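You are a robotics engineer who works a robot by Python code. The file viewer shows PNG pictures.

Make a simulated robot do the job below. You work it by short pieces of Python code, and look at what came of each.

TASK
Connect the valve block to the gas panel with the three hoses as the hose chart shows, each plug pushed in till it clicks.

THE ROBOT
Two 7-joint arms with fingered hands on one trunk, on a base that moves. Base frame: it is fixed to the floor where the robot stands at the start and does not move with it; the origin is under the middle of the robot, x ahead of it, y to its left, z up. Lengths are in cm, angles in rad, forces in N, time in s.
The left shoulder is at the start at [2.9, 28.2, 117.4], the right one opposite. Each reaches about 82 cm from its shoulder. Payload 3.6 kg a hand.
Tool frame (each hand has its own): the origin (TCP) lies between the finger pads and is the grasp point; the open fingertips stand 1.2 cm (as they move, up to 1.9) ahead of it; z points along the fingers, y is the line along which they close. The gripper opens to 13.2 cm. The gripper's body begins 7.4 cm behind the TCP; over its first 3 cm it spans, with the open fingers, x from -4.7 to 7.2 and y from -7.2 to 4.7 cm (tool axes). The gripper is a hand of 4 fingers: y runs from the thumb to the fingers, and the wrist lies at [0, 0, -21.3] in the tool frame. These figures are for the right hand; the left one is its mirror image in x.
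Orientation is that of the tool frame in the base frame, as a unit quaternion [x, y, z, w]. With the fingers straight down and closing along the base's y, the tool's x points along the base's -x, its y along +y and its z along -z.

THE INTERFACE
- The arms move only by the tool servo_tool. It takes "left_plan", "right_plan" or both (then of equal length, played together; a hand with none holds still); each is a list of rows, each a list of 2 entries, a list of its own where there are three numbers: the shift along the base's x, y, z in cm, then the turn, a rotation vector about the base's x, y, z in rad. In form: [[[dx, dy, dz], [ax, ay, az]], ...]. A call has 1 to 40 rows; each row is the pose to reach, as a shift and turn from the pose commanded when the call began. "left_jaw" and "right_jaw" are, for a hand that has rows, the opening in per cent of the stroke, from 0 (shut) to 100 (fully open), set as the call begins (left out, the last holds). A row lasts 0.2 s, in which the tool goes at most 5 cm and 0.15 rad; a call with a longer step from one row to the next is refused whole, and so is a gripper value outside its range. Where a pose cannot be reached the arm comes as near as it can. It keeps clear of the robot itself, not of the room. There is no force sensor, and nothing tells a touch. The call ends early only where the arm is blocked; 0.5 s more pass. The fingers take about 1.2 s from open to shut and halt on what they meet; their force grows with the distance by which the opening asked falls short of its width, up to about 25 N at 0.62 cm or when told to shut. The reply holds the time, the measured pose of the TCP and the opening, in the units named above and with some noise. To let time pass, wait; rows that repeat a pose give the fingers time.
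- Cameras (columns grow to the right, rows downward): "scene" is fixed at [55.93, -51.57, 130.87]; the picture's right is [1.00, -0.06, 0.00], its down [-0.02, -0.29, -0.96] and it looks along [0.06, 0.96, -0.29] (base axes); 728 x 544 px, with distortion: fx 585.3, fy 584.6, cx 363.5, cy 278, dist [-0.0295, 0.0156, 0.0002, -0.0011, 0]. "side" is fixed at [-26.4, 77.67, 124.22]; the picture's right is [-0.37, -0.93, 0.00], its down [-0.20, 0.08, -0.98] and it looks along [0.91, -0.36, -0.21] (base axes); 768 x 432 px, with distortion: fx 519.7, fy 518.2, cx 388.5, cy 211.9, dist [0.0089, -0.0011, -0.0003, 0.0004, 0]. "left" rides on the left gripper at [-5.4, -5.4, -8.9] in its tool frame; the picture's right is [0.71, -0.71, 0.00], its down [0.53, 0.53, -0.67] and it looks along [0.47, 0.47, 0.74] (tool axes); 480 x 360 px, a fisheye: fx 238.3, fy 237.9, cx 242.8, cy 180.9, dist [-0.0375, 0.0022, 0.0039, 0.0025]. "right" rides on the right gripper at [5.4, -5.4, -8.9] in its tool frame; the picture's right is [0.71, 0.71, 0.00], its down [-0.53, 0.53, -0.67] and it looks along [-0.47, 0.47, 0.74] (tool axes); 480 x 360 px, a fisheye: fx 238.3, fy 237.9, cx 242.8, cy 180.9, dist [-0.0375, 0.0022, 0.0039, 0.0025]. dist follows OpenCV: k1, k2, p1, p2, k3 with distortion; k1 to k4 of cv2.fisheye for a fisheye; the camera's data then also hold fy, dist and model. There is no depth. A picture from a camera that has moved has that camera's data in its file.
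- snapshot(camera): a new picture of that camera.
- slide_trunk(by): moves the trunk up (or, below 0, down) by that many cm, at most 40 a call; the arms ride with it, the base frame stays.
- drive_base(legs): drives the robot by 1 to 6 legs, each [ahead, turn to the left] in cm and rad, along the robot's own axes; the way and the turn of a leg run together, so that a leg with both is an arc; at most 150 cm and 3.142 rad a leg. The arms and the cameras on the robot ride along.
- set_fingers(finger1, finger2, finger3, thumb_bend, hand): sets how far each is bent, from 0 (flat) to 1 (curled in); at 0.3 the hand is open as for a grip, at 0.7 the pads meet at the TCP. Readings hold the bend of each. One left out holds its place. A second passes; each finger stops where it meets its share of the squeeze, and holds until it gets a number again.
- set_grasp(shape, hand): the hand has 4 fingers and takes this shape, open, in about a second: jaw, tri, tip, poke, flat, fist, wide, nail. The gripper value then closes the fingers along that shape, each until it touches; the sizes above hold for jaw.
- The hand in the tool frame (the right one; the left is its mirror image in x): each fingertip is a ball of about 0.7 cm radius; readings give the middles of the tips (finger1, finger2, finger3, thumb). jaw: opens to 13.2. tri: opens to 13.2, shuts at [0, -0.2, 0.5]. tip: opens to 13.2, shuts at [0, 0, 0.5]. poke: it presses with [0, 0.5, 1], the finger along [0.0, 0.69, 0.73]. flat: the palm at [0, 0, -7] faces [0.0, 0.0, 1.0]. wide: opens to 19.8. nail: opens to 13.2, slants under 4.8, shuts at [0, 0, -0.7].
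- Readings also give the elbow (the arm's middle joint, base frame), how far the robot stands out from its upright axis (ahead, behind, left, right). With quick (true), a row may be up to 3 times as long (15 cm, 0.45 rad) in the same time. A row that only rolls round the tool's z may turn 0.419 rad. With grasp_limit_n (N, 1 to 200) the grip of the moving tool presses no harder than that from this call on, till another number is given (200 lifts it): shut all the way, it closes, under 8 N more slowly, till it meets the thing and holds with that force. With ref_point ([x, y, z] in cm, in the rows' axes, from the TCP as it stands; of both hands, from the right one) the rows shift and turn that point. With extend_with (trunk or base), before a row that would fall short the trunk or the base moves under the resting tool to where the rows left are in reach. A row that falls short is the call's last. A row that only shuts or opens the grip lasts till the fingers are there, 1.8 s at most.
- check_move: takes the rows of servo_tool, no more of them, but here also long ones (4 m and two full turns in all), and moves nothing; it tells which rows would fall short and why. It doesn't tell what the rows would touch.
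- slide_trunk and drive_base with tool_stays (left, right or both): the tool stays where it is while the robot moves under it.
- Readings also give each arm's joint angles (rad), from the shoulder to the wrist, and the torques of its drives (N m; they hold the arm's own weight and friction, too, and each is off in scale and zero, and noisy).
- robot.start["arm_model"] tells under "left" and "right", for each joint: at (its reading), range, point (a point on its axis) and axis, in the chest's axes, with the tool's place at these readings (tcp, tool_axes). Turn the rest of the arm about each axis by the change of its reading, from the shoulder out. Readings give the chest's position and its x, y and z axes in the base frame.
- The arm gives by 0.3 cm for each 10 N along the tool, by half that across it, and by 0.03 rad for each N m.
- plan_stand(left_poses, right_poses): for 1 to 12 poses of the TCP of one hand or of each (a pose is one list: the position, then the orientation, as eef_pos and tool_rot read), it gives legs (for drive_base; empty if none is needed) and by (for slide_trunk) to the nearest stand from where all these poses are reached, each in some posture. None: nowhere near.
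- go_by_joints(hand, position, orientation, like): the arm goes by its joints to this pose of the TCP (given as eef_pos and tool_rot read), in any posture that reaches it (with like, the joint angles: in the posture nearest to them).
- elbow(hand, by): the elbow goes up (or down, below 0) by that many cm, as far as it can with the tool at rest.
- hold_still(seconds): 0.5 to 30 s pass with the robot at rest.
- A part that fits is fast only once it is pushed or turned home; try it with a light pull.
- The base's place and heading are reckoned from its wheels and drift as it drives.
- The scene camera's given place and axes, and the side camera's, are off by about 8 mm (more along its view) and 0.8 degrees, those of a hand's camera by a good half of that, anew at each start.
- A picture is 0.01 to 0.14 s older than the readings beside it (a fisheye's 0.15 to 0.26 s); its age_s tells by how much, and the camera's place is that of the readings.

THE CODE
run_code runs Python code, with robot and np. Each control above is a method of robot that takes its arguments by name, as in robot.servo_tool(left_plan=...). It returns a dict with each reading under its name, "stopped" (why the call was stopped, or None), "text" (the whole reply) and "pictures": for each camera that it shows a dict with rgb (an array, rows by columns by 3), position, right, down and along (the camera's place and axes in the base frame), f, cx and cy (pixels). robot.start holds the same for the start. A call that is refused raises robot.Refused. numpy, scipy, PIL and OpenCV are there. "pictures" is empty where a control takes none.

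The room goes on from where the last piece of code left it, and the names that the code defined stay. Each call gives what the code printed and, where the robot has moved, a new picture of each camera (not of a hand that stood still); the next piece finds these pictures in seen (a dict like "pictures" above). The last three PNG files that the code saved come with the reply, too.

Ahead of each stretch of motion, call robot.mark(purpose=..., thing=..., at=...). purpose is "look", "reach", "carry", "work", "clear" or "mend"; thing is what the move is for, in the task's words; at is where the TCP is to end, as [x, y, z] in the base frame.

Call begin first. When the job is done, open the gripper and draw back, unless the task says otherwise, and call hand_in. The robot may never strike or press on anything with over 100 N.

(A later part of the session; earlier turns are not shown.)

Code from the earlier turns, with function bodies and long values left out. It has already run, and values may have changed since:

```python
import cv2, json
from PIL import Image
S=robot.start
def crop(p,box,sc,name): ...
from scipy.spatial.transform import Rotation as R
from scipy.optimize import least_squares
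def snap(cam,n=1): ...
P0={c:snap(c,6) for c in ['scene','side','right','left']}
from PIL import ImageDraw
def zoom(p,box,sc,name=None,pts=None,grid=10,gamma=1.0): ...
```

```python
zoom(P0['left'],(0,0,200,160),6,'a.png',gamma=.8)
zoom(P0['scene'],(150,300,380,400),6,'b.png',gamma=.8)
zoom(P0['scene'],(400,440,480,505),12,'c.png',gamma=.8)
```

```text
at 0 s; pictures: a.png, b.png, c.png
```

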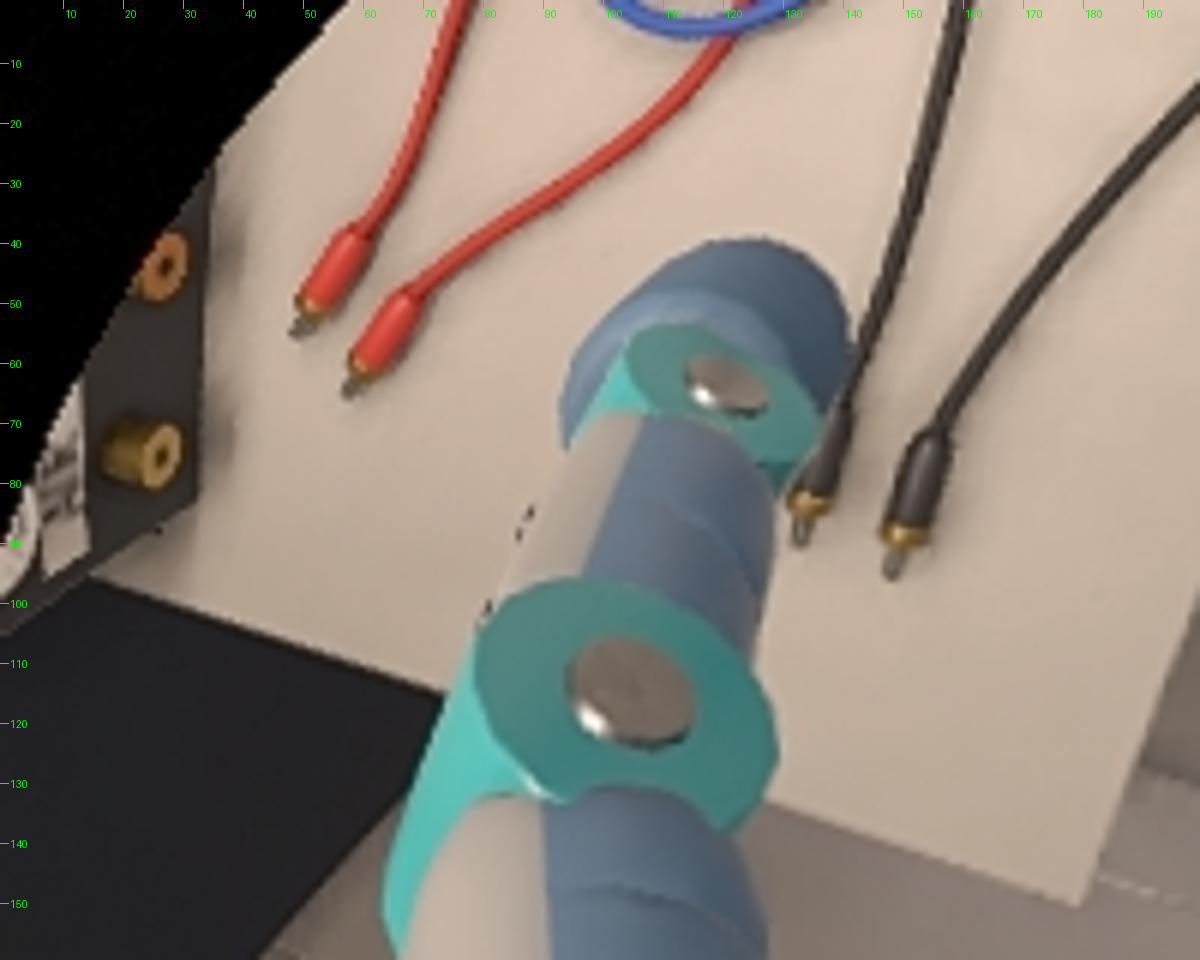

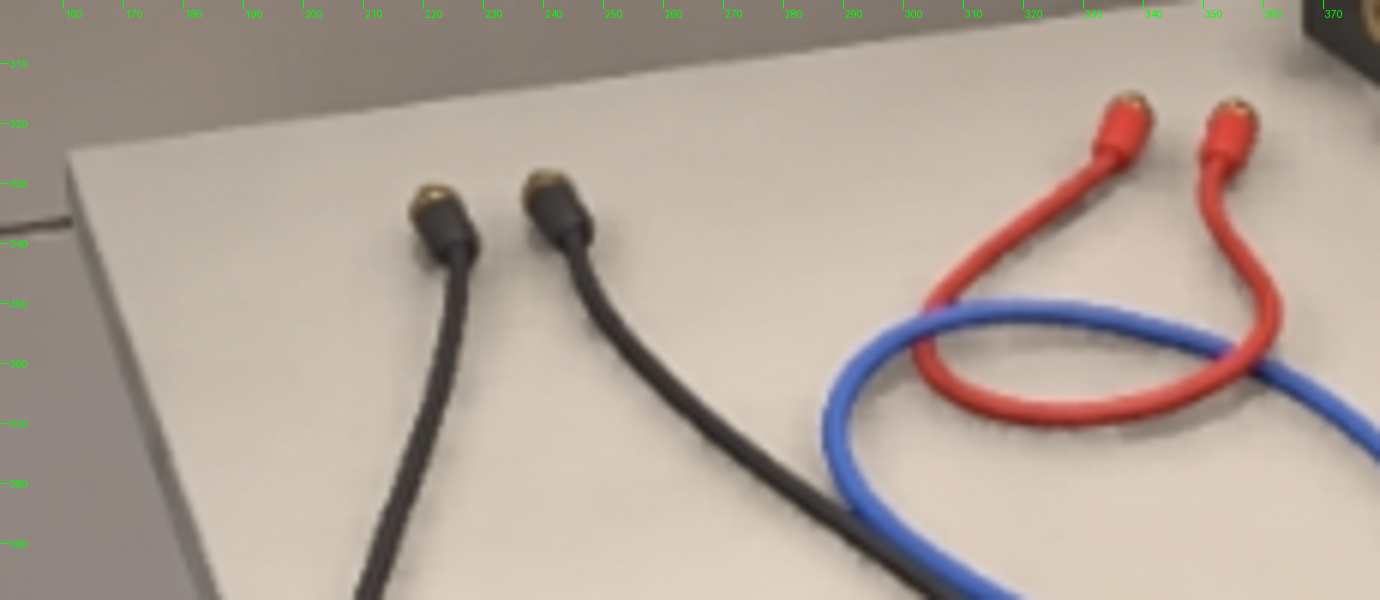

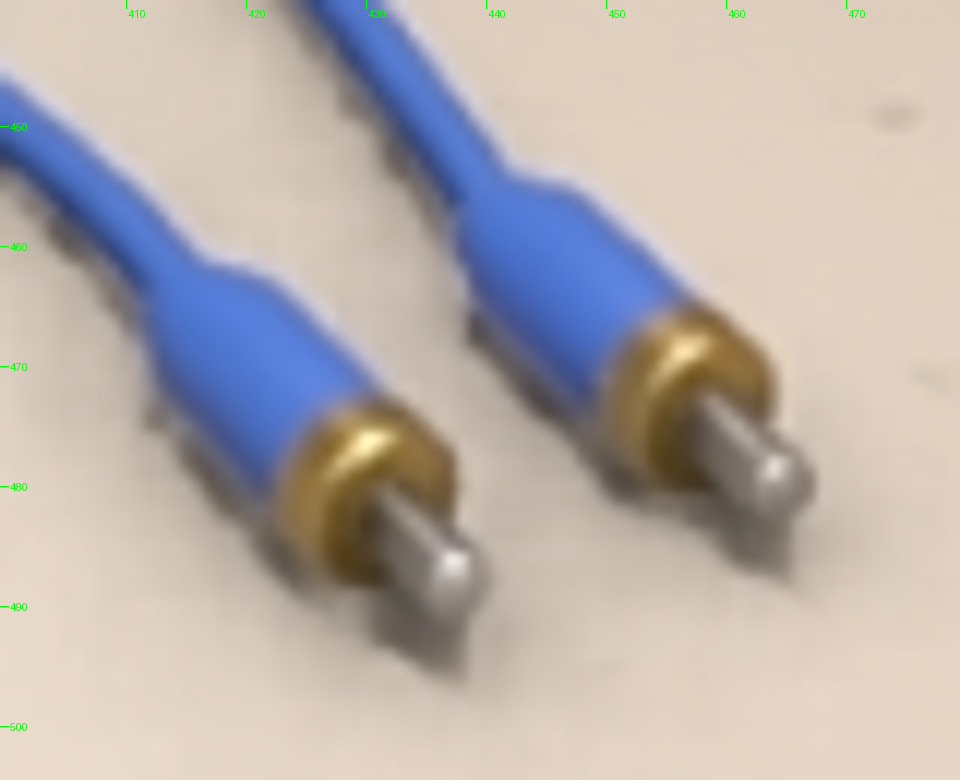

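```python
def camR(p):
    M=np.array([p['right'],p['down'],p['along']],float).T
    U,_,Vt=np.linalg.svd(M); return U@Vt
def projc(p,X):
    X=np.atleast_2d(X); d=p['dist']
    if p['model']=='fisheye':
        r=np.hypot(X[:,0],X[:,1])+1e-12; th=np.arctan2(r,X[:,2])
        td=th*(1+d[0]*th**2+d[1]*th**4+d[2]*th**6+d[3]*th**8)
        x=X[:,0]/r*td; y=X[:,1]/r*td
    else:
        a=X[:,0]/X[:,2]; b=X[:,1]/X[:,2]; r2=a*a+b*b
        k=1+d[0]*r2+d[1]*r2**2+d[4]*r2**3
        x=a*k+2*d[2]*a*b+d[3]*(r2+2*a*a); y=b*k+d[2]*(r2+2*b*b)+2*d[3]*a*b
    return np.c_[p['f']*x+p['cx'],p['fy']*y+p['cy']]
CAL={c:np.zeros(6) for c in ['scene','side','left','right']}
def campose(p,cam,cal=None):
    c=(CAL[cam] if cal is None else cal); M=camR(p)
    return np.array(p['position'])+M@c[:3], M@R.from_rotvec(c[3:]).as_matrix()
def proj(p,cam,X,cal=None):
    t,M=campose(p,cam,cal); return projc(p,(np.atleast_2d(X)-t)@M)
def ray(p,cam,uv,cal=None):
    K=np.array([[p['f'],0,p['cx']],[0,p['fy'],p['cy']],[0,0,1]])
    u=np.array(uv,float).reshape(-1,1,2)
    if p['model']=='fisheye': n=cv2.fisheye.undistortPoints(u,K,np.array(p['dist'],float))
    else: n=cv2.undistortPoints(u,K,np.array(p['dist'],float))
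    v=np.r_[n.ravel(),1]; t,M=campose(p,cam,cal); v=M@v
    return t,v/np.linalg.norm(v)
def tri(rays):
    A=np.zeros((3,3));b=np.zeros(3)
    for t,v in rays:
        Q=np.eye(3)-np.outer(v,v);A+=Q;b+=Q@t
    X=np.linalg.solve(A,b)
    return X,[np.linalg.norm(np.cross(X-t,v)) for t,v in rays]
def onz(p,cam,uv,z):
    t,v=ray(p,cam,uv); return t+v*(z-t[2])/v[2]
OBS=[]
def add(p,cam,o,sc,d,s=0.5):
    for k,v in d.items(): OBS.append((k,p,cam,np.array(o)+np.array(v)/sc-.5,s))
add(P0['scene'],'scene',(320,210),6,dict(AIR=(267,487),OXY=(358,549),NIT=(461,619),FUEL=(577,696),gA=(303,274),gO=(398,325),gN=(505,383),gF=(626,446)),.3)
add(P0['scene'],'scene',(320,210),6,dict(gTFL=(289,92),gTFR=(762,295),gTBR=(1075,258),gBFR=(730,886),gBFL=(283,574),gTBL=(556,68)),.8)
add(P0['scene'],'scene',(400,250),4,dict(A=(411,535),B=(551,628),C=(716,737),lATL=(420,373),lABL=(415,432),lCTR=(888,638),lCBR=(878,712)),.3)
add(P0['scene'],'scene',(400,250),4,dict(vTFL=(427,141),vTFR=(968,372),vBFR=(880,937),vBFL=(388,592)),.8)
add(P0['side'],'side',(135,170),6,dict(AIR=(433,749),OXY=(680,687),NIT=(903,631),FUEL=(1104,580),gA=(391,472),gO=(643,423),gN=(869,379),gF=(1072,341)),.3)
add(P0['side'],'side',(135,170),6,dict(gTFL=(191,292),gTFR=(1157,151),gBFR=(1168,672),gBFL=(247,930),gTBL=(48,227),gTBR=(975,106)),.8)
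add(P0['side'],'side',(345,145),7,dict(A=(464,688),B=(621,648),C=(766,611),lATL=(328,554),lABL=(329,631),lCTR=(778,460),lCBR=(777,527)),.3)
add(P0['side'],'side',(345,145),7,dict(vTFL=(301,291),vTFR=(798,213),vBFR=(783,710),vBFL=(303,844),bi=(1047,837),bo=(1147,865)),.8)
add(P0['right'],'right',(120,130),6,dict(B=(216,462),A=(356,508),FUEL=(809,634),NIT=(926,663),OXY=(1033,691),gF=(799,768),gN=(924,795),gO=(1037,816)),.4)
add(P0['right'],'right',(120,130),6,dict(gBFR=(714,574),gTFR=(708,857),gTBR=(634,932),vBFL=(437,494),vTFL=(392,782),bo=(222,111),bi=(205,175)),.8)
add(P0['left'],'left',(0,0),6,dict(OXY=(166,266),AIR=(161,456),ri=(297,329),ro=(350,389),ki=(799,537),ko=(892,571)),.4)
add(P0['left'],'left',(0,0),6,dict(gBFL=(198,497),tc=(1080,905)),.8)
add(P0['scene'],'scene',(150,300),6,dict(tc=(68,152)),.8)
add(P0['side'],'side',(230,285),7,dict(ri=(88,233),ro=(76,297),ki=(541,659),ko=(649,735)),.4)
add(P0['scene'],'scene',(400,440),12,dict(bo=(455,575),bi=(780,480)),.4)
def BA(verbose=True):
    global PT
    names=sorted({o[0] for o in OBS}); names=[n for n in names if sum(o[0]==n for o in OBS)>1]
    X0=np.array([tri([ray(o[1],o[2],o[3]) for o in OBS if o[0]==n])[0] for n in names])
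    cams=list(CAL); sig={c:np.array([.5,.5,.8,.009,.009,.009])*(1 if c in('scene','side') else .55) for c in cams}
    def f(x):
        cal={c:x[6*i:6*i+6] for i,c in enumerate(cams)}; X=x[24:].reshape(-1,3); r=[]
        for n,p,c,uv,s in OBS:
            if n in names: r+=list((proj(p,c,X[names.index(n)],cal[c])[0]-uv)/s)
        for c in cams: r+=list(cal[c]/sig[c])
        return np.array(r)
    s=least_squares(f,np.r_[np.concatenate([CAL[c] for c in cams]),X0.ravel()],x_scale='jac')
    for i,c in enumerate(cams): CAL[c]=s.x[6*i:6*i+6]
    PT={n:s.x[24:].reshape(-1,3)[i] for i,n in enumerate(names)}
    if verbose:
        print('rms',np.sqrt(np.mean(s.fun**2)),CAL)
        for n in names: print(n,PT[n],[ (o[2],np.round(proj(o[1],o[2],PT[n])[0]-o[3],1).tolist()) for o in OBS if o[0]==n])
BA()
```

```text
rms 0.3413909972815366 {'scene': array([ 0.381, -0.223, -0.429,  0.003,  0.015, -0.002]), 'side': array([ 0.16 , -0.076,  0.828,  0.002,  0.003,  0.   ]), 'left': array([-0.039,  0.116,  0.465, -0.002,  0.002, -0.003]), 'right': array([ 0.009, -0.081, -0.106,  0.001,  0.   ,  0.002])}
A [84.113 27.13  90.462] [('scene', [0.1, -0.0]), ('side', [0.1, 0.0]), ('right', [0.2, -0.0])]
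AIR [66.656 74.568 90.481] [('scene', [-0.0, 0.1]), ('side', [-0.0, -0.1]), ('left', [-0.0, -0.0])]
B [86.879 19.702 90.453] [('scene', [0.0, 0.0]), ('side', [0.1, 0.1]), ('right', [0.2, 0.2])]
C [89.662 12.303 90.453] [('scene', [0.0, -0.0]), ('side', [0.0, 0.1])]
FUEL [74.85  52.25  90.442] [('scene', [-0.0, -0.0]), ('side', [0.0, 0.1]), ('right', [-0.2, 0.2])]
NIT [72.098 59.695 90.437] [('scene', [-0.0, -0.0]), ('side', [0.0, 0.1]), ('right', [-0.0, 0.3])]
OXY [69.374 67.143 90.465] [('scene', [0.1, 0.1]), ('side', [0.1, -0.0]), ('right', [0.2, -0.0]), ('left', [-0.0, 0.2])]
bi [74.253 10.019 86.001] [('side', [-0.4, -0.0]), ('right', [-0.3, -0.6]), ('scene', [-0.0, -0.0])]
bo [70.511  8.658 86.028] [('side', [-0.6, -0.2]), ('right', [-0.5, -0.6]), ('scene', [-0.0, -0.0])]
gA [67.999 75.089 98.668] [('scene', [-0.0, 0.1]), ('side', [-0.0, -0.1])]
gBFL [67.811 80.04  85.158] [('scene', [0.1, -0.3]), ('side', [0.1, 0.2]), ('left', [0.1, -0.0])]
gBFR [79.362 48.879 85.174] [('scene', [-0.1, 0.0]), ('side', [-0.1, -0.1]), ('right', [-0.2, -0.2])]
gF [76.255 52.764 98.665] [('scene', [0.1, -0.0]), ('side', [0.1, 0.1]), ('right', [0.2, 0.1])]
gN [73.478 60.193 98.684] [('scene', [0.0, -0.2]), ('side', [0.0, 0.2]), ('right', [-0.1, -0.2])]
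gO [70.722 67.648 98.692] [('scene', [-0.0, -0.0]), ('side', [-0.0, -0.0]), ('right', [-0.1, -0.2])]
gTBL [ 78.846  84.165 104.623] [('scene', [-0.0, 0.2]), ('side', [-0.0, -0.2])]
gTBR [ 90.326  52.897 104.606] [('scene', [-0.3, -0.2]), ('side', [-0.2, 0.3]), ('right', [-0.7, 0.1])]
gTFL [ 67.834  79.981 104.557] [('scene', [-0.1, 0.4]), ('side', [-0.1, -0.3])]
gTFR [ 79.437  48.782 104.545] [('scene', [-0.1, 0.2]), ('side', [-0.1, -0.2]), ('right', [-0.2, 0.1])]
ki [39.858 63.077 85.945] [('left', [-0.0, 0.0]), ('side', [0.0, 0.0])]
ko [36.189 61.84  86.043] [('left', [0.0, -0.0]), ('side', [-0.0, -0.0])]
lABL [85.489 31.624 92.657] [('scene', [-0.1, 0.2]), ('side', [-0.1, -0.2])]
lATL [85.504 31.612 95.254] [('scene', [0.0, -0.1]), ('side', [0.1, 0.2])]
lCBR [93.553  9.774 92.682] [('scene', [-0.0, 0.1]), ('side', [-0.1, -0.2])]
lCTR [93.531  9.802 95.277] [('scene', [-0.0, 0.0]), ('side', [-0.0, -0.0])]
ri [64.625 69.004 85.947] [('left', [0.1, -0.0]), ('side', [-0.0, -0.0])]
ro [60.734 69.731 85.968] [('left', [0.0, -0.0]), ('side', [-0.0, -0.0])]
tc [22.162 69.261 85.276] [('left', [-0.2, -0.1]), ('scene', [-0.2, 0.0])]
vBFL [85.294 32.589 85.123] [('scene', [0.3, -0.3]), ('side', [0.2, 0.1]), ('right', [0.4, -0.4])]
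vBFR [94.239  8.861 85.055] [('scene', [-0.0, 0.0]), ('side', [-0.0, -0.0])]
vTFL [ 85.382  32.701 104.481] [('scene', [-0.1, 0.2]), ('side', [-0.1, -0.1]), ('right', [-0.3, 0.2])]
vTFR [ 94.198   8.838 104.592] [('scene', [0.0, -0.1]), ('side', [0.1, 0.2])]
at 0 s; pictures: none, as the robot has not moved
```

```python
TH=np.radians(20.25); N=np.array([np.cos(TH),np.sin(TH),0]); L=np.array([-np.sin(TH),np.cos(TH),0]); Z=np.array([0,0,1.])
TM=np.array([N,L,Z]).T
def T(X): return np.asarray(X)@TM      # base -> table axes (u to the panel, v left)
def W(X): return np.asarray(X)@TM.T
for n in PT: print(n,T(PT[n]))
def topview(p,cam,z,name=None,ur=(40,105),vr=(-35,65),sc=12,pts=None):
    us=np.arange(ur[1],ur[0],-1/sc); vs=np.arange(vr[1],vr[0],-1/sc)
    V,U=np.meshgrid(vs,us); X=W(np.c_[U.ravel(),V.ravel(),np.full(U.size,z)])
    uv=proj(p,cam,X).astype(np.float32)
    a=cv2.remap(p['rgb'],uv[:,0].reshape(U.shape),uv[:,1].reshape(U.shape),cv2.INTER_CUBIC)
    im=Image.fromarray(a); d=ImageDraw.Draw(im); st=5 if sc<30 else 1
    for u in range(int(np.ceil(ur[0]/st))*st,int(ur[1]),st):
        y=(ur[1]-u)*sc; d.line([(0,y),(10,y)],fill=(0,255,0)); d.text((12,y-5),str(u),fill=(0,255,0))
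        for v in range(int(np.ceil(vr[0]/st))*st,int(vr[1]),st):
            x=(vr[1]-v)*sc; d.ellipse([x-1,y-1,x+1,y+1],fill=(0,160,0))
    for v in range(int(np.ceil(vr[0]/st))*st,int(vr[1]),st):
        x=(vr[1]-v)*sc; d.line([(x,0),(x,10)],fill=(0,255,0)); d.text((x+2,12),str(v),fill=(0,255,0))
    if pts is not None:
        for q in pts:
            x=(vr[1]-q[1])*sc;y=(ur[1]-q[0])*sc; d.ellipse([x-3,y-3,x+3,y+3],fill=(0,255,255))
    if name: im.save(name)
    return im
sk=[T(PT[n]) for n in ['AIR','OXY','NIT','FUEL','A','B','C']]
topview(P0['scene'],'scene',85.6,'a.png',pts=sk)
topview(P0['side'],'side',85.6,'b.png',pts=sk)
topview(P0['right'],'right',85.6,'c.png',pts=sk)
```

```text
A [88.304 -3.66  90.462]
AIR [88.345 46.888 90.481]
B [ 88.328 -11.586  90.453]
C [ 88.378 -19.491  90.453]
FUEL [88.309 23.114 90.442]
NIT [88.304 31.051 90.437]
OXY [88.326 38.982 90.465]
bi [ 73.132 -16.301  86.001]
bo [ 69.149 -16.282  86.028]
gA [89.785 46.913 98.668]
gBFL [91.323 51.622 85.158]
gBFR [91.374 18.389 85.174]
gF [89.804 23.11  98.665]
gN [89.771 31.041 98.684]
gO [89.765 38.989 98.692]
gTBL [103.103  51.673 104.623]
gTBR [103.051  18.364 104.606]
gTFL [ 91.324  51.559 104.557]
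gTFR [ 91.411  18.272 104.545]
ki [59.226 45.383 85.945]
ko [55.356 45.492 86.043]
lABL [91.151  0.08  92.657]
lATL [91.16   0.064 95.254]
lCBR [ 91.154 -23.211  92.682]
lCTR [ 91.143 -23.177  95.277]
ri [84.514 42.371 85.947]
ro [81.115 44.401 85.968]
tc [44.765 57.309 85.276]
vBFL [91.302  1.054 85.123]
vBFR [ 91.481 -24.304  85.055]
vTFL [ 91.423   1.128 104.481]
vTFR [ 91.435 -24.312 104.592]
at 0 s; pictures: a.png, b.png, c.png
```

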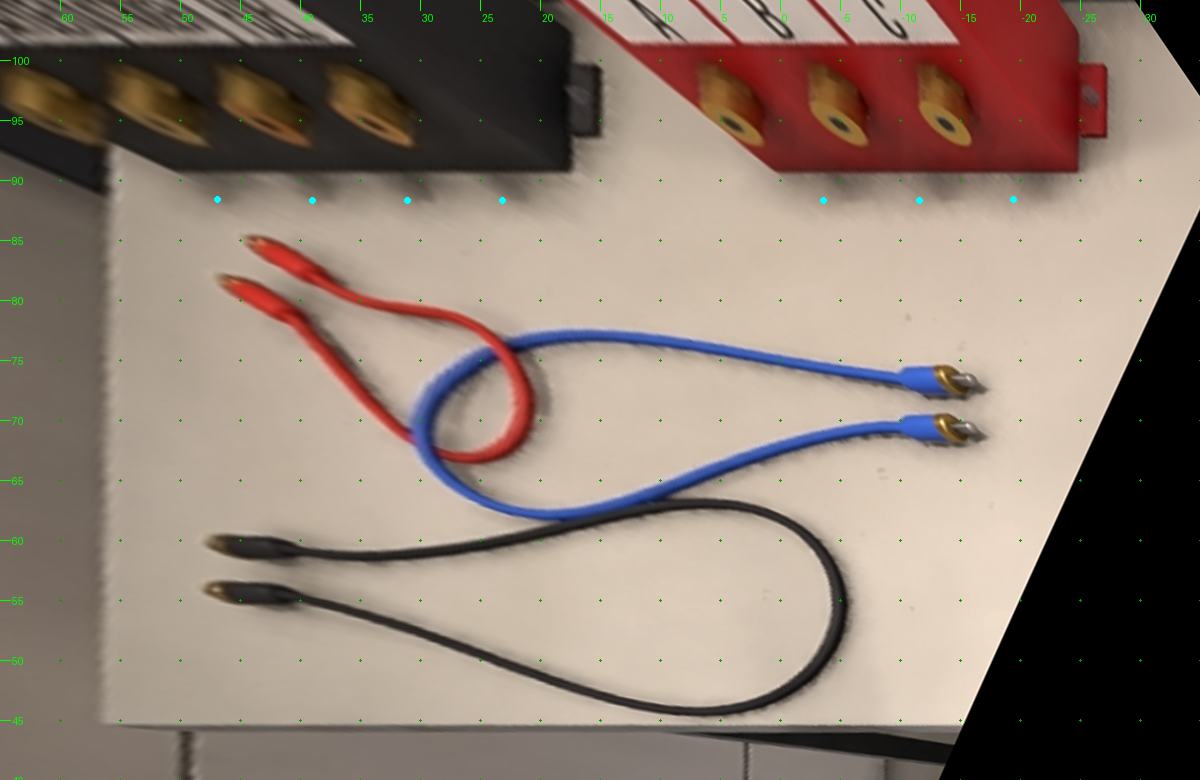

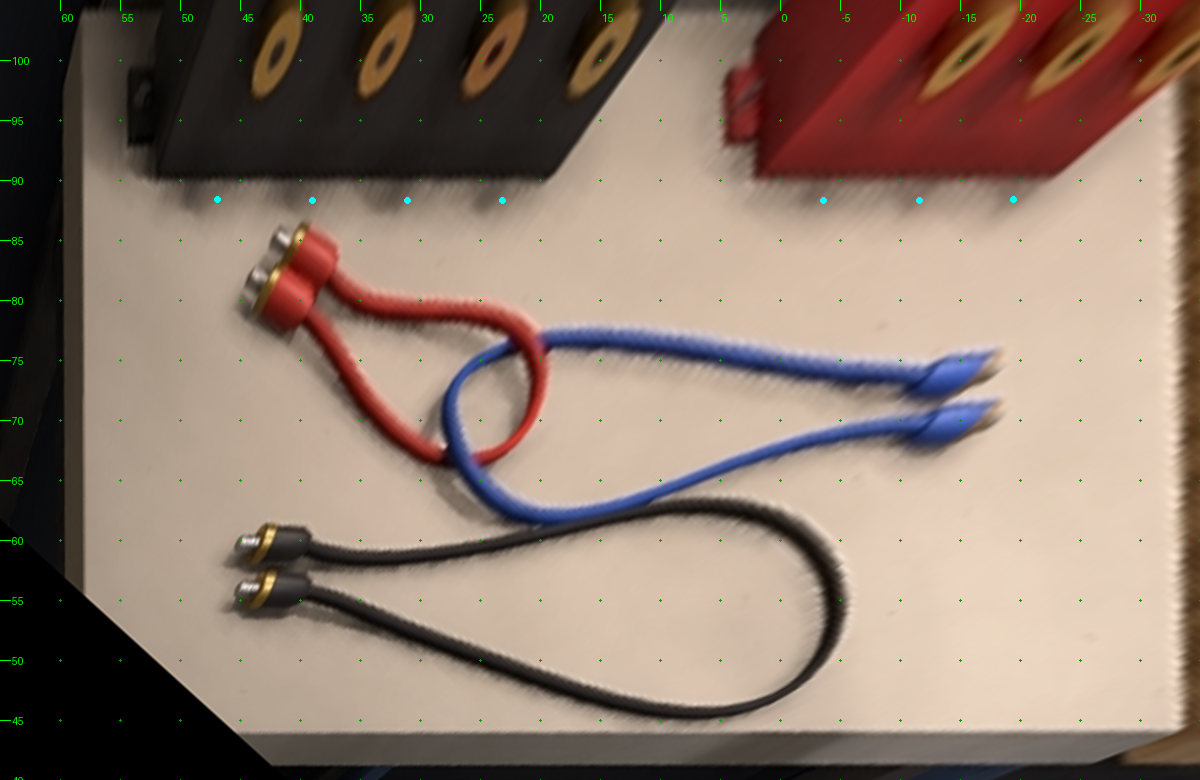

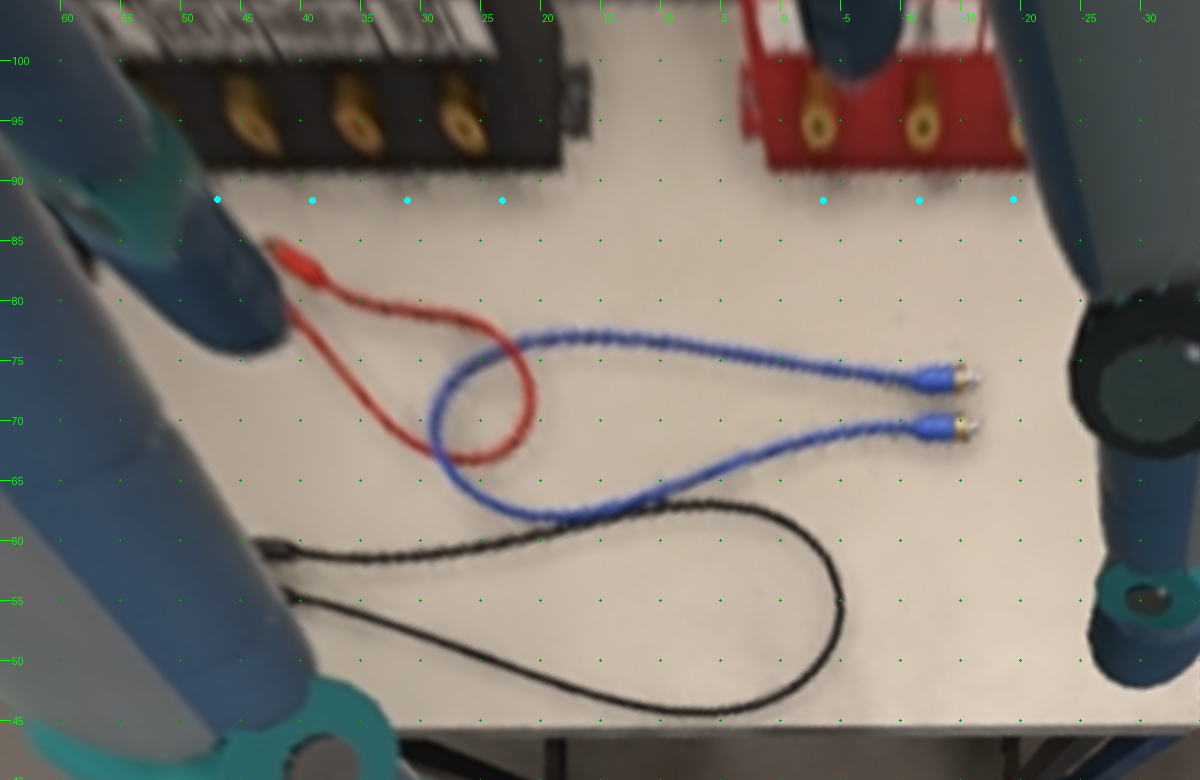

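```python
def Rq(q): return R.from_quat(q).as_matrix()
def tool2base(r,h,X): return np.array(r[h+'_eef_pos'])+np.atleast_2d(X)@Rq(r[h+'_tool_rot']).T
pts=np.vstack([tool2base(S,h,np.vstack([S[h+'_fingertips'],[[0,0,0],[0,0,-7.4],[0,0,-11.4],[0,0,-21.3]]])) for h in ['left','right']])
zoom(P0['scene'],(0,0,210,190),6,'a.png',pts=proj(P0['scene'],'scene',pts),gamma=.7)
zoom(P0['side'],(420,0,600,140),7,'b.png',pts=proj(P0['side'],'side',pts),gamma=.7)
zoom(P0['left'],(240,0,480,360),3,'c.png',gamma=.6,grid=20)
def gripR(h,yaw,tilt):
    # plug heading yaw (table axes, 0 = into the panel); camera behind the plug, hand leaning back by tilt
    f=W([np.cos(yaw),np.sin(yaw),0]); z=-Z*np.cos(tilt)+f*np.sin(tilt); ff=f*np.cos(tilt)+Z*np.sin(tilt)
    d=np.array([-1 if h=='right' else 1,1,0])/2**.5; zt=np.array([0,0,1.])
    return np.array([ff,np.cross(z,ff),z]).T@np.array([d,np.cross(zt,d),zt])
def pose(Xt,M): return list(map(float,W(Xt)))+list(map(float,R.from_matrix(M).as_quat()))
for tl in [0,.2,.35,.5]:
    lp=[pose([86,v,90.5],gripR('left',0,tl)) for v in [47,39,23]]
    rp=[pose([86,v,90.5],gripR('right',0,tl)) for v in [-3.7,-11.6,-19.5]]
    try:
        r=robot.plan_stand(left_poses=lp,right_poses=rp); print(tl,r)
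    except Exception as e: print(tl,e)
```

```text
0 {'stopped': None, 'text': 'legs: [[0.0, 0.644], [37.5, 0.0], [0.0, -0.382]]\nby: -10.0', 'legs': [[0.0, 0.644], [37.5, 0.0], [0.0, -0.382]], 'by': -10.0, 'pictures': {}}
0.2 {'stopped': None, 'text': 'legs: [[0.0, 0.644], [37.5, 0.0], [0.0, -0.382]]\nby: 0.0', 'legs': [[0.0, 0.644], [37.5, 0.0], [0.0, -0.382]], 'by': 0.0, 'pictures': {}}
0.35 {'stopped': None, 'text': 'legs: [[0.0, 0.644], [37.5, 0.0], [0.0, -0.644]]\nby: -10.0', 'legs': [[0.0, 0.644], [37.5, 0.0], [0.0, -0.644]], 'by': -10.0, 'pictures': {}}
0.5 {'stopped': None, 'text': 'legs: [[0.0, 0.644], [37.5, 0.0], [0.0, -0.644]]\nby: 0.0', 'legs': [[0.0, 0.644], [37.5, 0.0], [0.0, -0.644]], 'by': 0.0, 'pictures': {}}
at 0 s; pictures: scene, side, a.png, b.png, c.png
```

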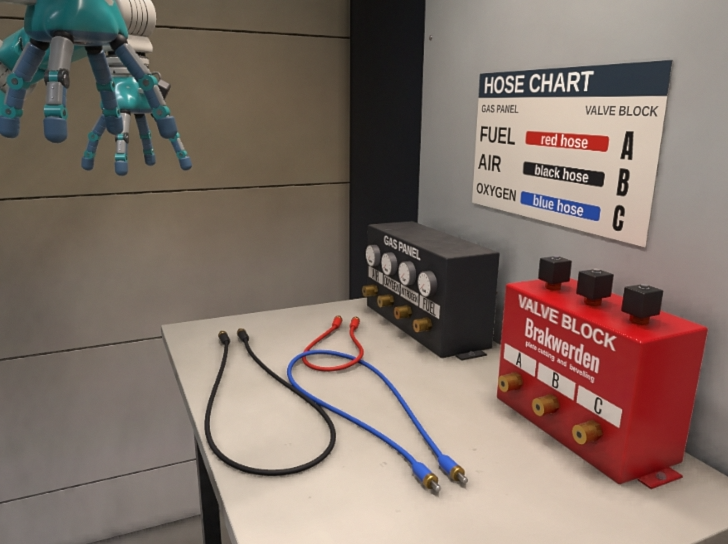

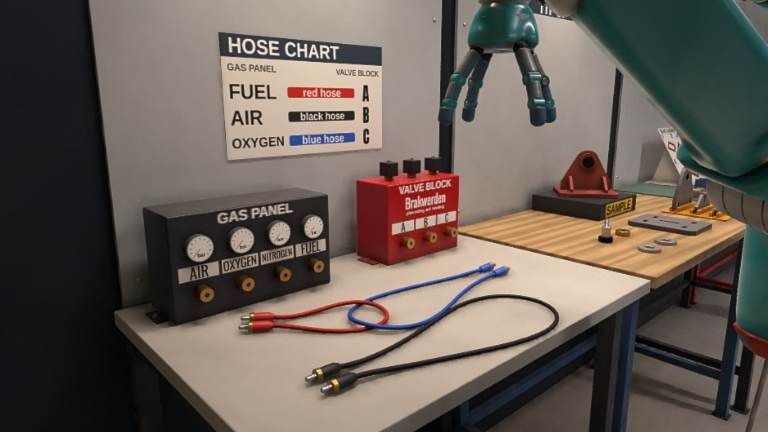

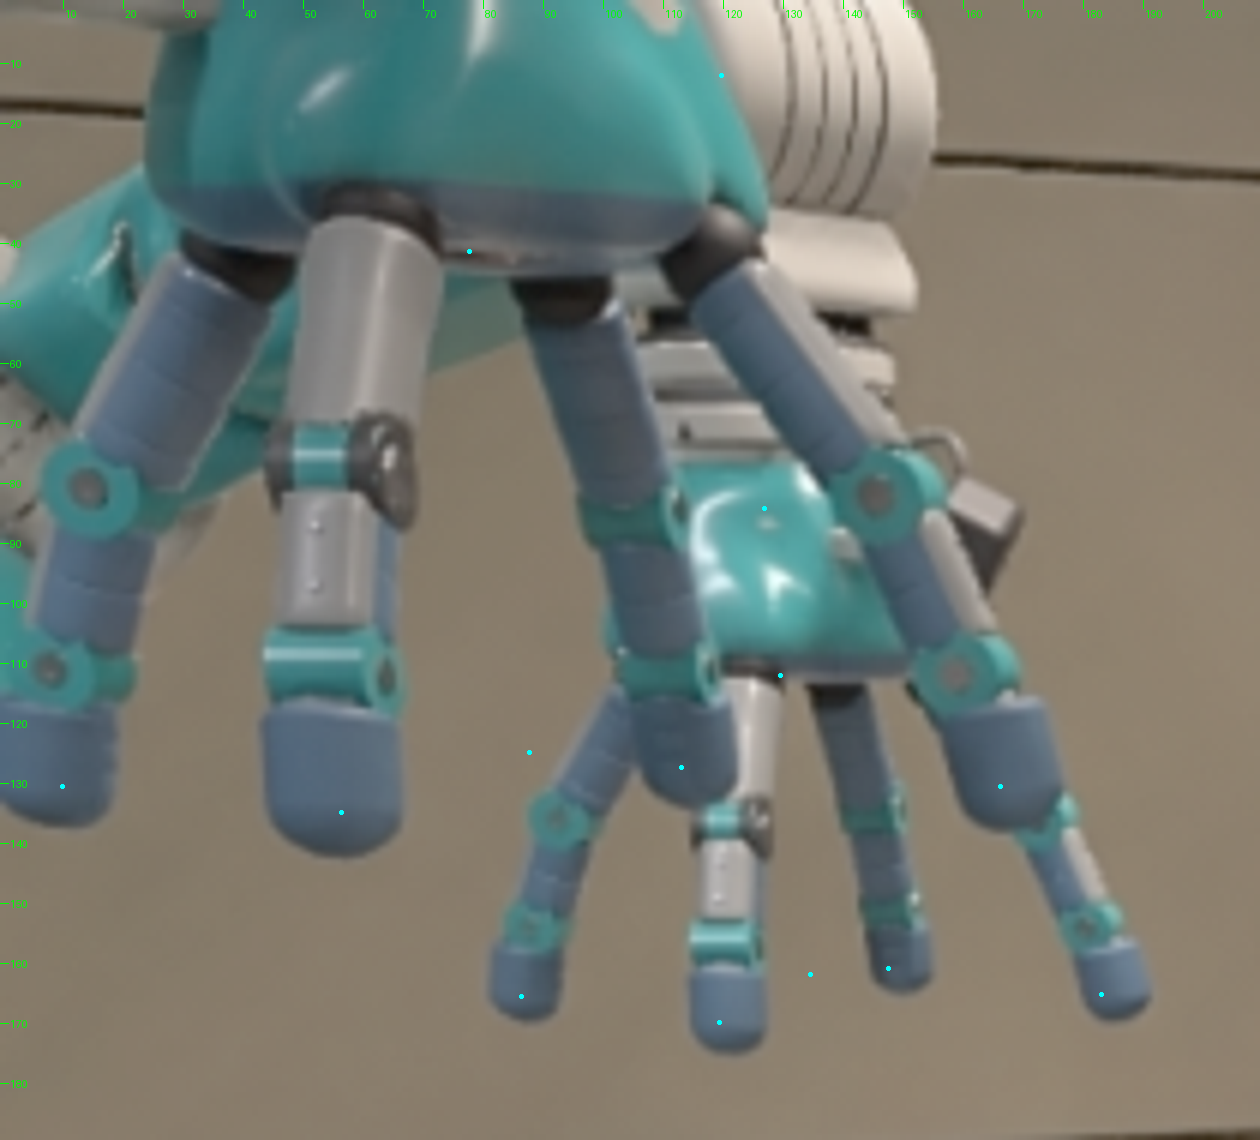

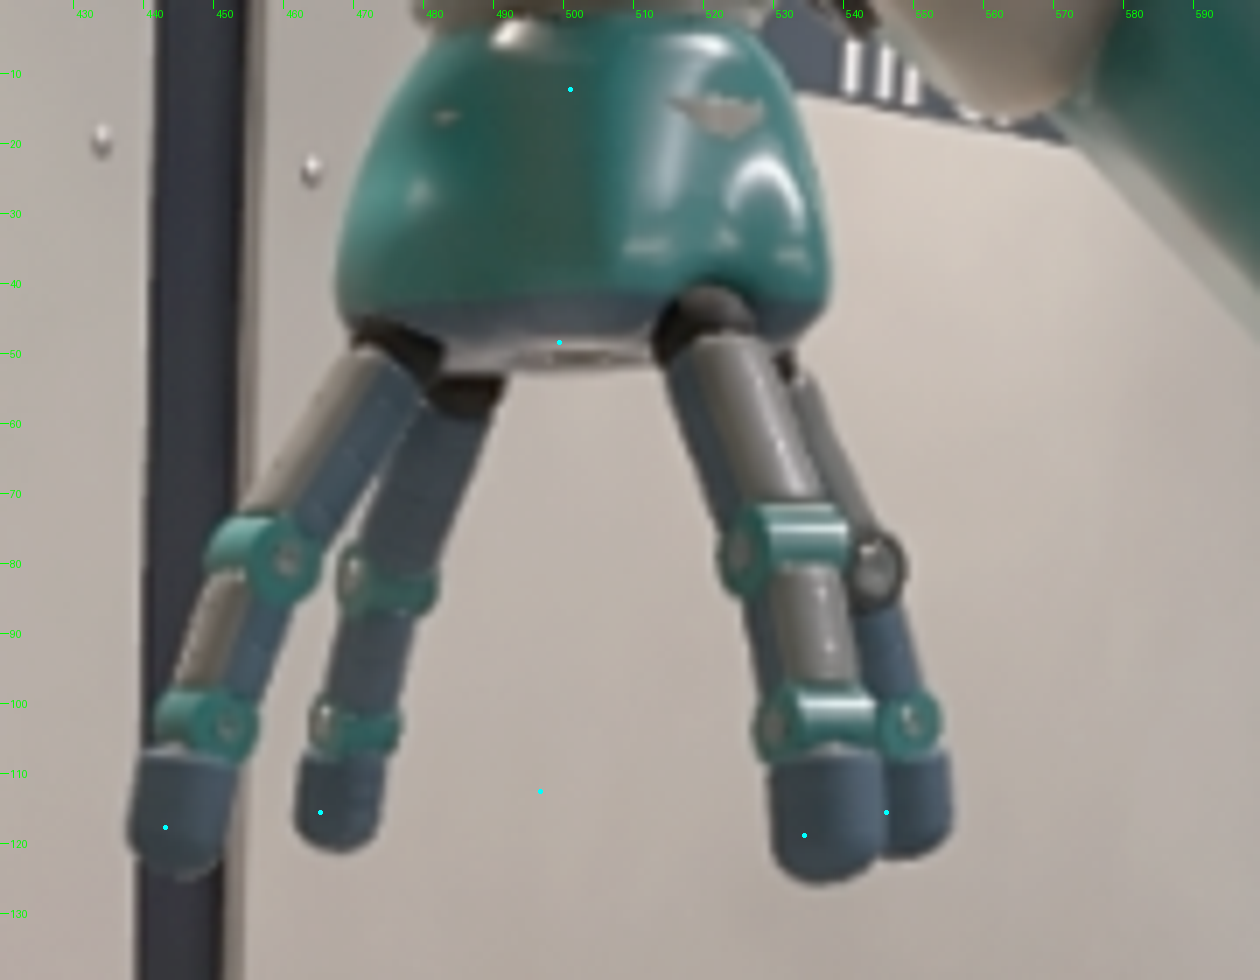

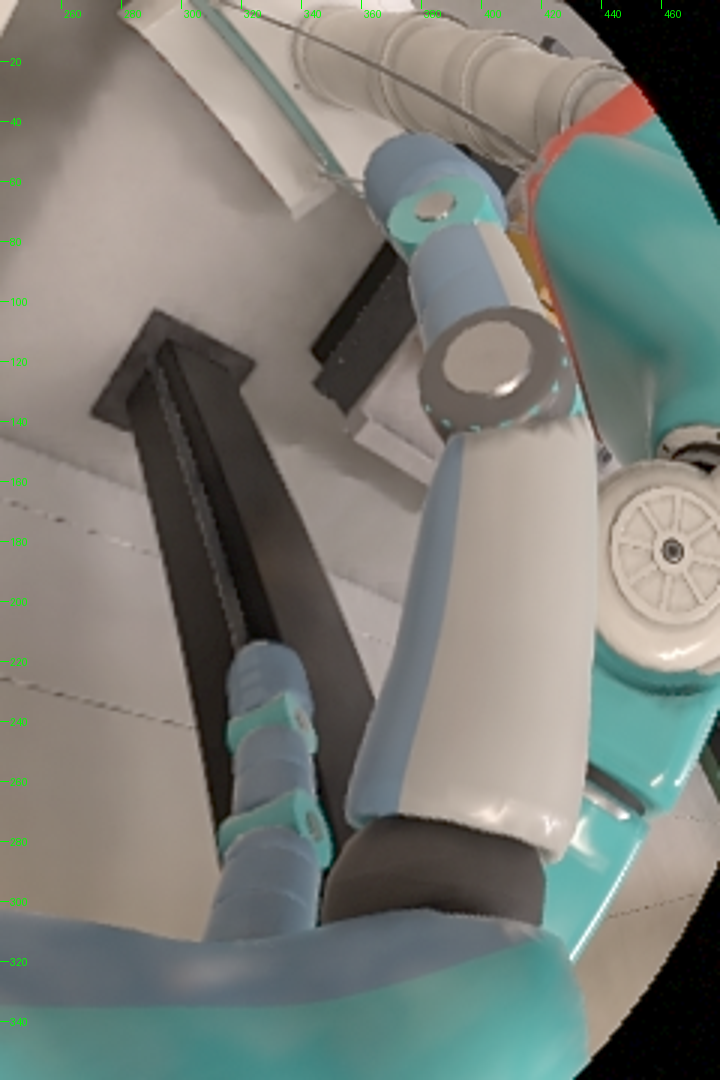

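```python
a=topview(P0['left'],'left',0,None,ur=(-60,110),vr=(-60,130),sc=4)
b=topview(P0['right'],'right',0,None,ur=(-60,110),vr=(-60,130),sc=4)
im=Image.new('RGB',(a.width*2,a.height)); im.paste(a,(0,0)); im.paste(b,(a.width,0)); im=im.point(lambda x:int(255*(x/255)**.6)); im.save('a.png')
zoom(P0['right'],(100,0,480,200),4,'b.png',gamma=.55,grid=20)
zoom(P0['side'],(400,200,768,432),4,'c.png',gamma=.5,grid=20)
print(T(onz(P0['left'],'left',(297,122),0)),T(onz(P0['left'],'left',(337,72),20)),T(onz(P0['left'],'left',(280,4),20)))
```

```text
[-15.381  70.012   0.   ] [-9.581 27.855 20.   ] [31.081 12.332 20.   ]
at 0 s; pictures: a.png, b.png, c.png
```

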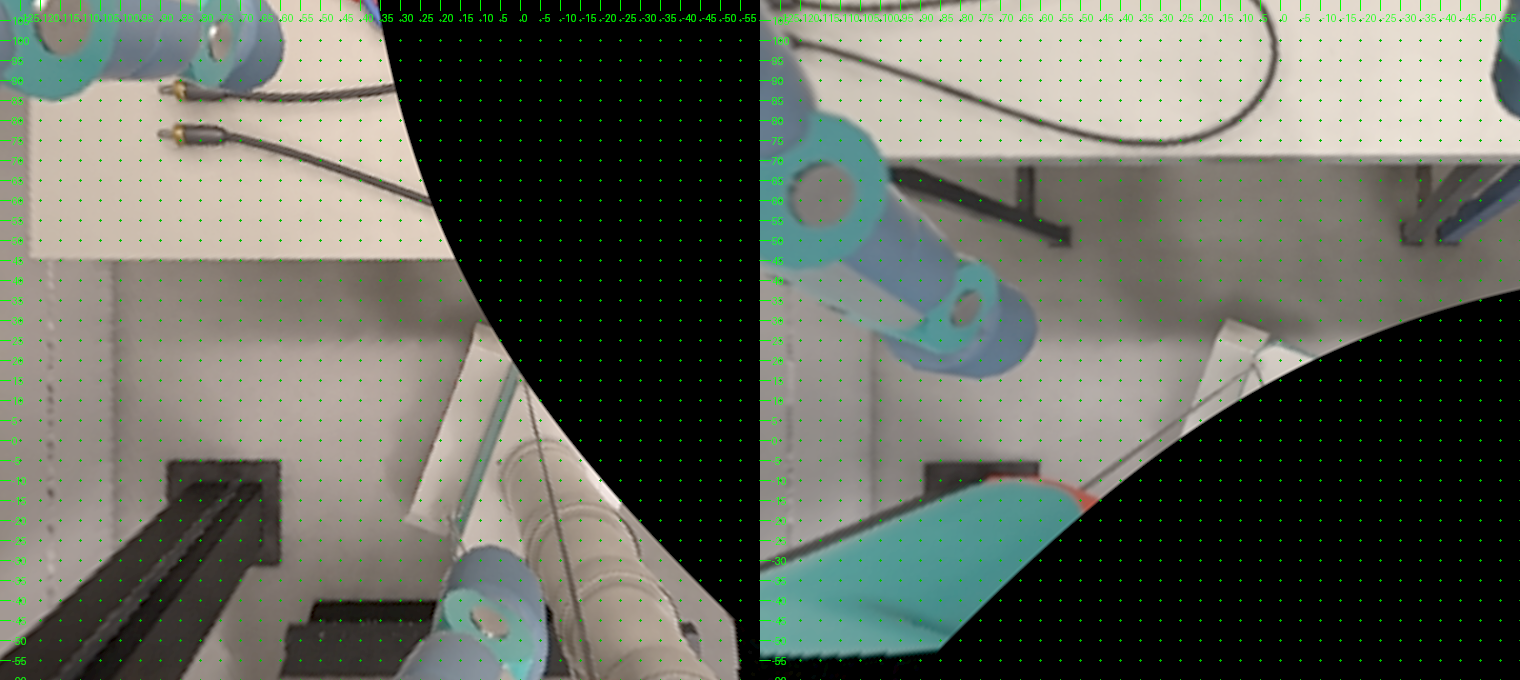

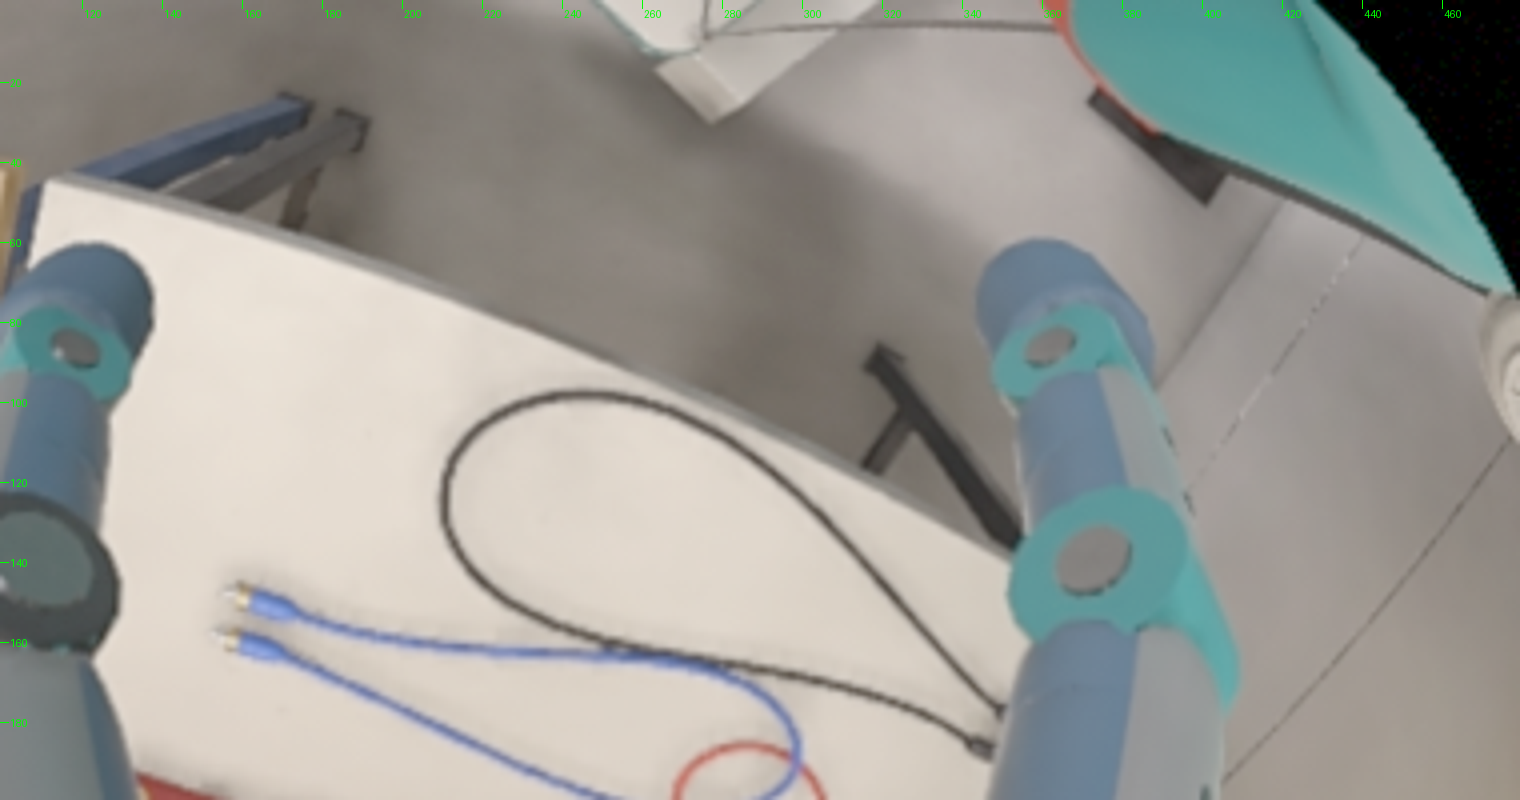

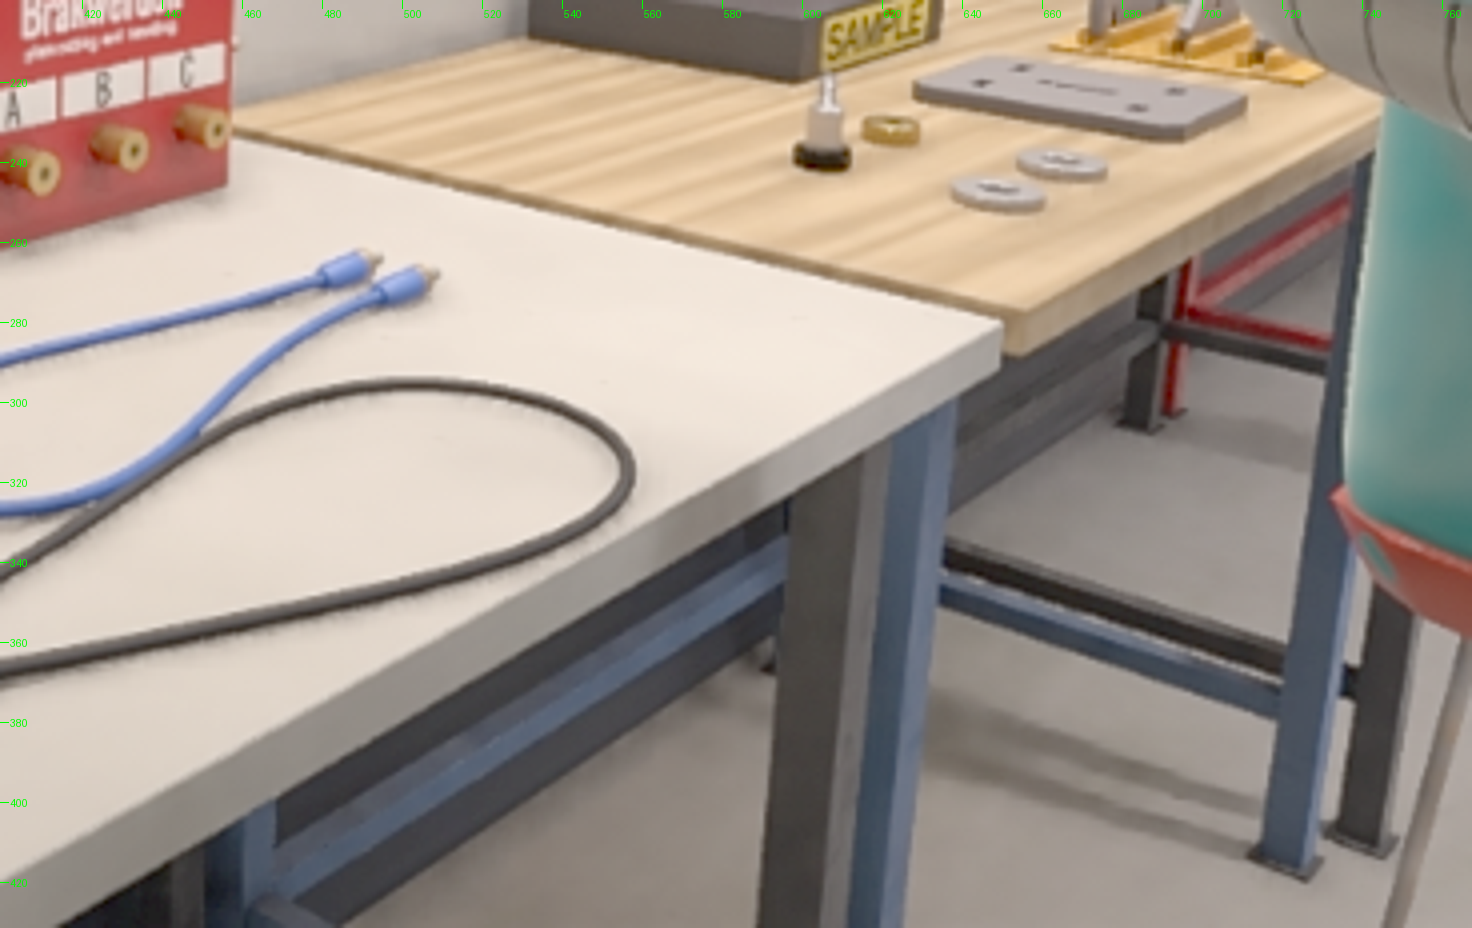

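```python
t,v=ray(P0['side'],'side',(733,323))
for y in [10,5,0,-5]: print(t+v*(y-t[1])/v[1])
t,v=ray(P0['side'],'side',(745,225))
for y in [10,5,0,-5]: print(t+v*(y-t[1])/v[1])
t,v=ray(P0['side'],'side',(748,430))
for y in [15,10,5,0,-5,-10]: print('rod',t+v*(y-t[1])/v[1])
t,v=ray(P0['right'],'right',(366,10))
for z in [95,90,85,80]: print(t+v*(z-t[2])/v[2])
AM=S['arm_model']
def rot(a,th):
    K=np.array([[0,-a[2],a[1]],[a[2],0,-a[0]],[-a[1],a[0],0]]); return np.eye(3)+np.sin(th)*K+(1-np.cos(th))*K@K
AX={h:np.array([np.array(a)/np.linalg.norm(a) for a in AM[h]['axis']]) for h in AM}
PP={h:np.array(AM[h]['point']) for h in AM}; Q0={h:np.array(AM[h]['at']) for h in AM}; RG={h:np.array(AM[h]['range']) for h in AM}
def fk(h,q):
    M=np.eye(3);t=np.zeros(3);pts=[];axs=[]
    for i in range(7):
        pts.append(M@PP[h][i]+t);axs.append(M@AX[h][i])
        Ri=rot(AX[h][i],q[i]-Q0[h][i]); t=t+M@(PP[h][i]-Ri@PP[h][i]); M=M@Ri
    return M@np.array(AM[h]['tcp'])+t, M@np.array(AM[h]['tool_axes']).T, np.array(pts),np.array(axs)
def ik(h,p,Mt,q0,w=0.02,it=60,marg=0.03):
    q=np.array(q0,float); lo=RG[h][:,0]+marg; hi=RG[h][:,1]-marg
    for i in range(it):
        x,M,pts,axs=fk(h,q)
        e=np.r_[(p-x)/30,R.from_matrix(Mt@M.T).as_rotvec()]
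        if np.linalg.norm(e)<3e-4: break
        J=np.vstack([np.cross(axs,x-pts).T/30,axs.T])
        for k in range(3):
            dq=J.T@np.linalg.solve(J@J.T+w**2*np.eye(6),e)
            bad=((q>=hi)&(dq>0))|((q<=lo)&(dq<0))
            if not bad.any(): break
            J[:,bad]=0
        dq*=min(1,.4/np.abs(dq).max()); q=np.clip(q+dq,lo,hi)
    return q,np.linalg.norm(e)
for h in AM:
    x,M,pts,axs=fk(h,S[h+'_joint angles']); C=np.array(S['chest axes']).T
    print(h,C@x+S['chest position'],S[h+'_eef_pos'])
    x,M,pts,axs=fk(h,np.zeros(7)); print(x,M,pts,axs,sep='\n')
```

```text
[17.54  10.    94.762]
[20.756  5.    92.579]
[23.972  0.    90.395]
[27.188 -5.    88.211]
[ 17.881  10.    108.236]
[ 21.122   5.    107.055]
[ 24.364   0.    105.873]
[ 27.605  -5.    104.692]
rod [10.679 15.    84.364]
rod [13.602 10.    81.169]
rod [16.525  5.    77.974]
rod [19.448  0.    74.78 ]
rod [22.371 -5.    71.585]
rod [ 25.294 -10.     68.39 ]
[11.133 14.962 95.   ]
[ 9.021 16.537 90.   ]
[ 6.908 18.113 85.   ]
[ 4.795 19.688 80.   ]
left [ 28.677  41.281 122.756] [28.5, 41.34, 122.62]
[  1.977  28.251 -81.154]
[[ 0.     1.     0.001]
 [ 1.    -0.    -0.   ]
 [-0.     0.001 -1.   ]]
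[[  1.92   21.45    0.15 ]
 [  1.925  28.249   0.149]
 [  1.928  28.247  -9.214]
 [  4.858  28.251 -31.056]
 [  1.949  28.25  -40.277]
 [  1.962  28.256 -59.859]
 [  1.97   28.248 -65.361]]
[[ 0.    -0.955 -0.296]
 [ 1.    -0.     0.001]
 [-0.001  0.     1.   ]
 [-0.    -1.    -0.   ]
 [-0.001 -0.     1.   ]
 [-0.    -1.    -0.   ]
 [-0.001  0.     1.   ]]
right [ 34.853   6.71  129.367] [34.82, 6.74, 129.29]
[  1.966 -28.259 -81.134]
[[-0.     1.     0.001]
 [ 1.     0.     0.   ]
 [ 0.     0.001 -1.   ]]
[[  1.92  -21.47    0.15 ]
 [  1.922 -28.27    0.15 ]
 [  1.929 -28.27   -9.211]
 [  4.856 -28.257 -31.05 ]
 [  1.945 -28.259 -40.268]
 [  1.954 -28.257 -59.849]
 [  1.958 -28.259 -65.34 ]]
[[-0.    -0.955  0.295]
 [-1.     0.    -0.001]
 [ 0.001  0.    -1.   ]
 [-0.    -1.    -0.   ]
 [ 0.001  0.    -1.   ]
 [ 0.    -1.    -0.   ]
 [ 0.001  0.    -1.   ]]
at 0 s; pictures: none, as the robot has not moved
```

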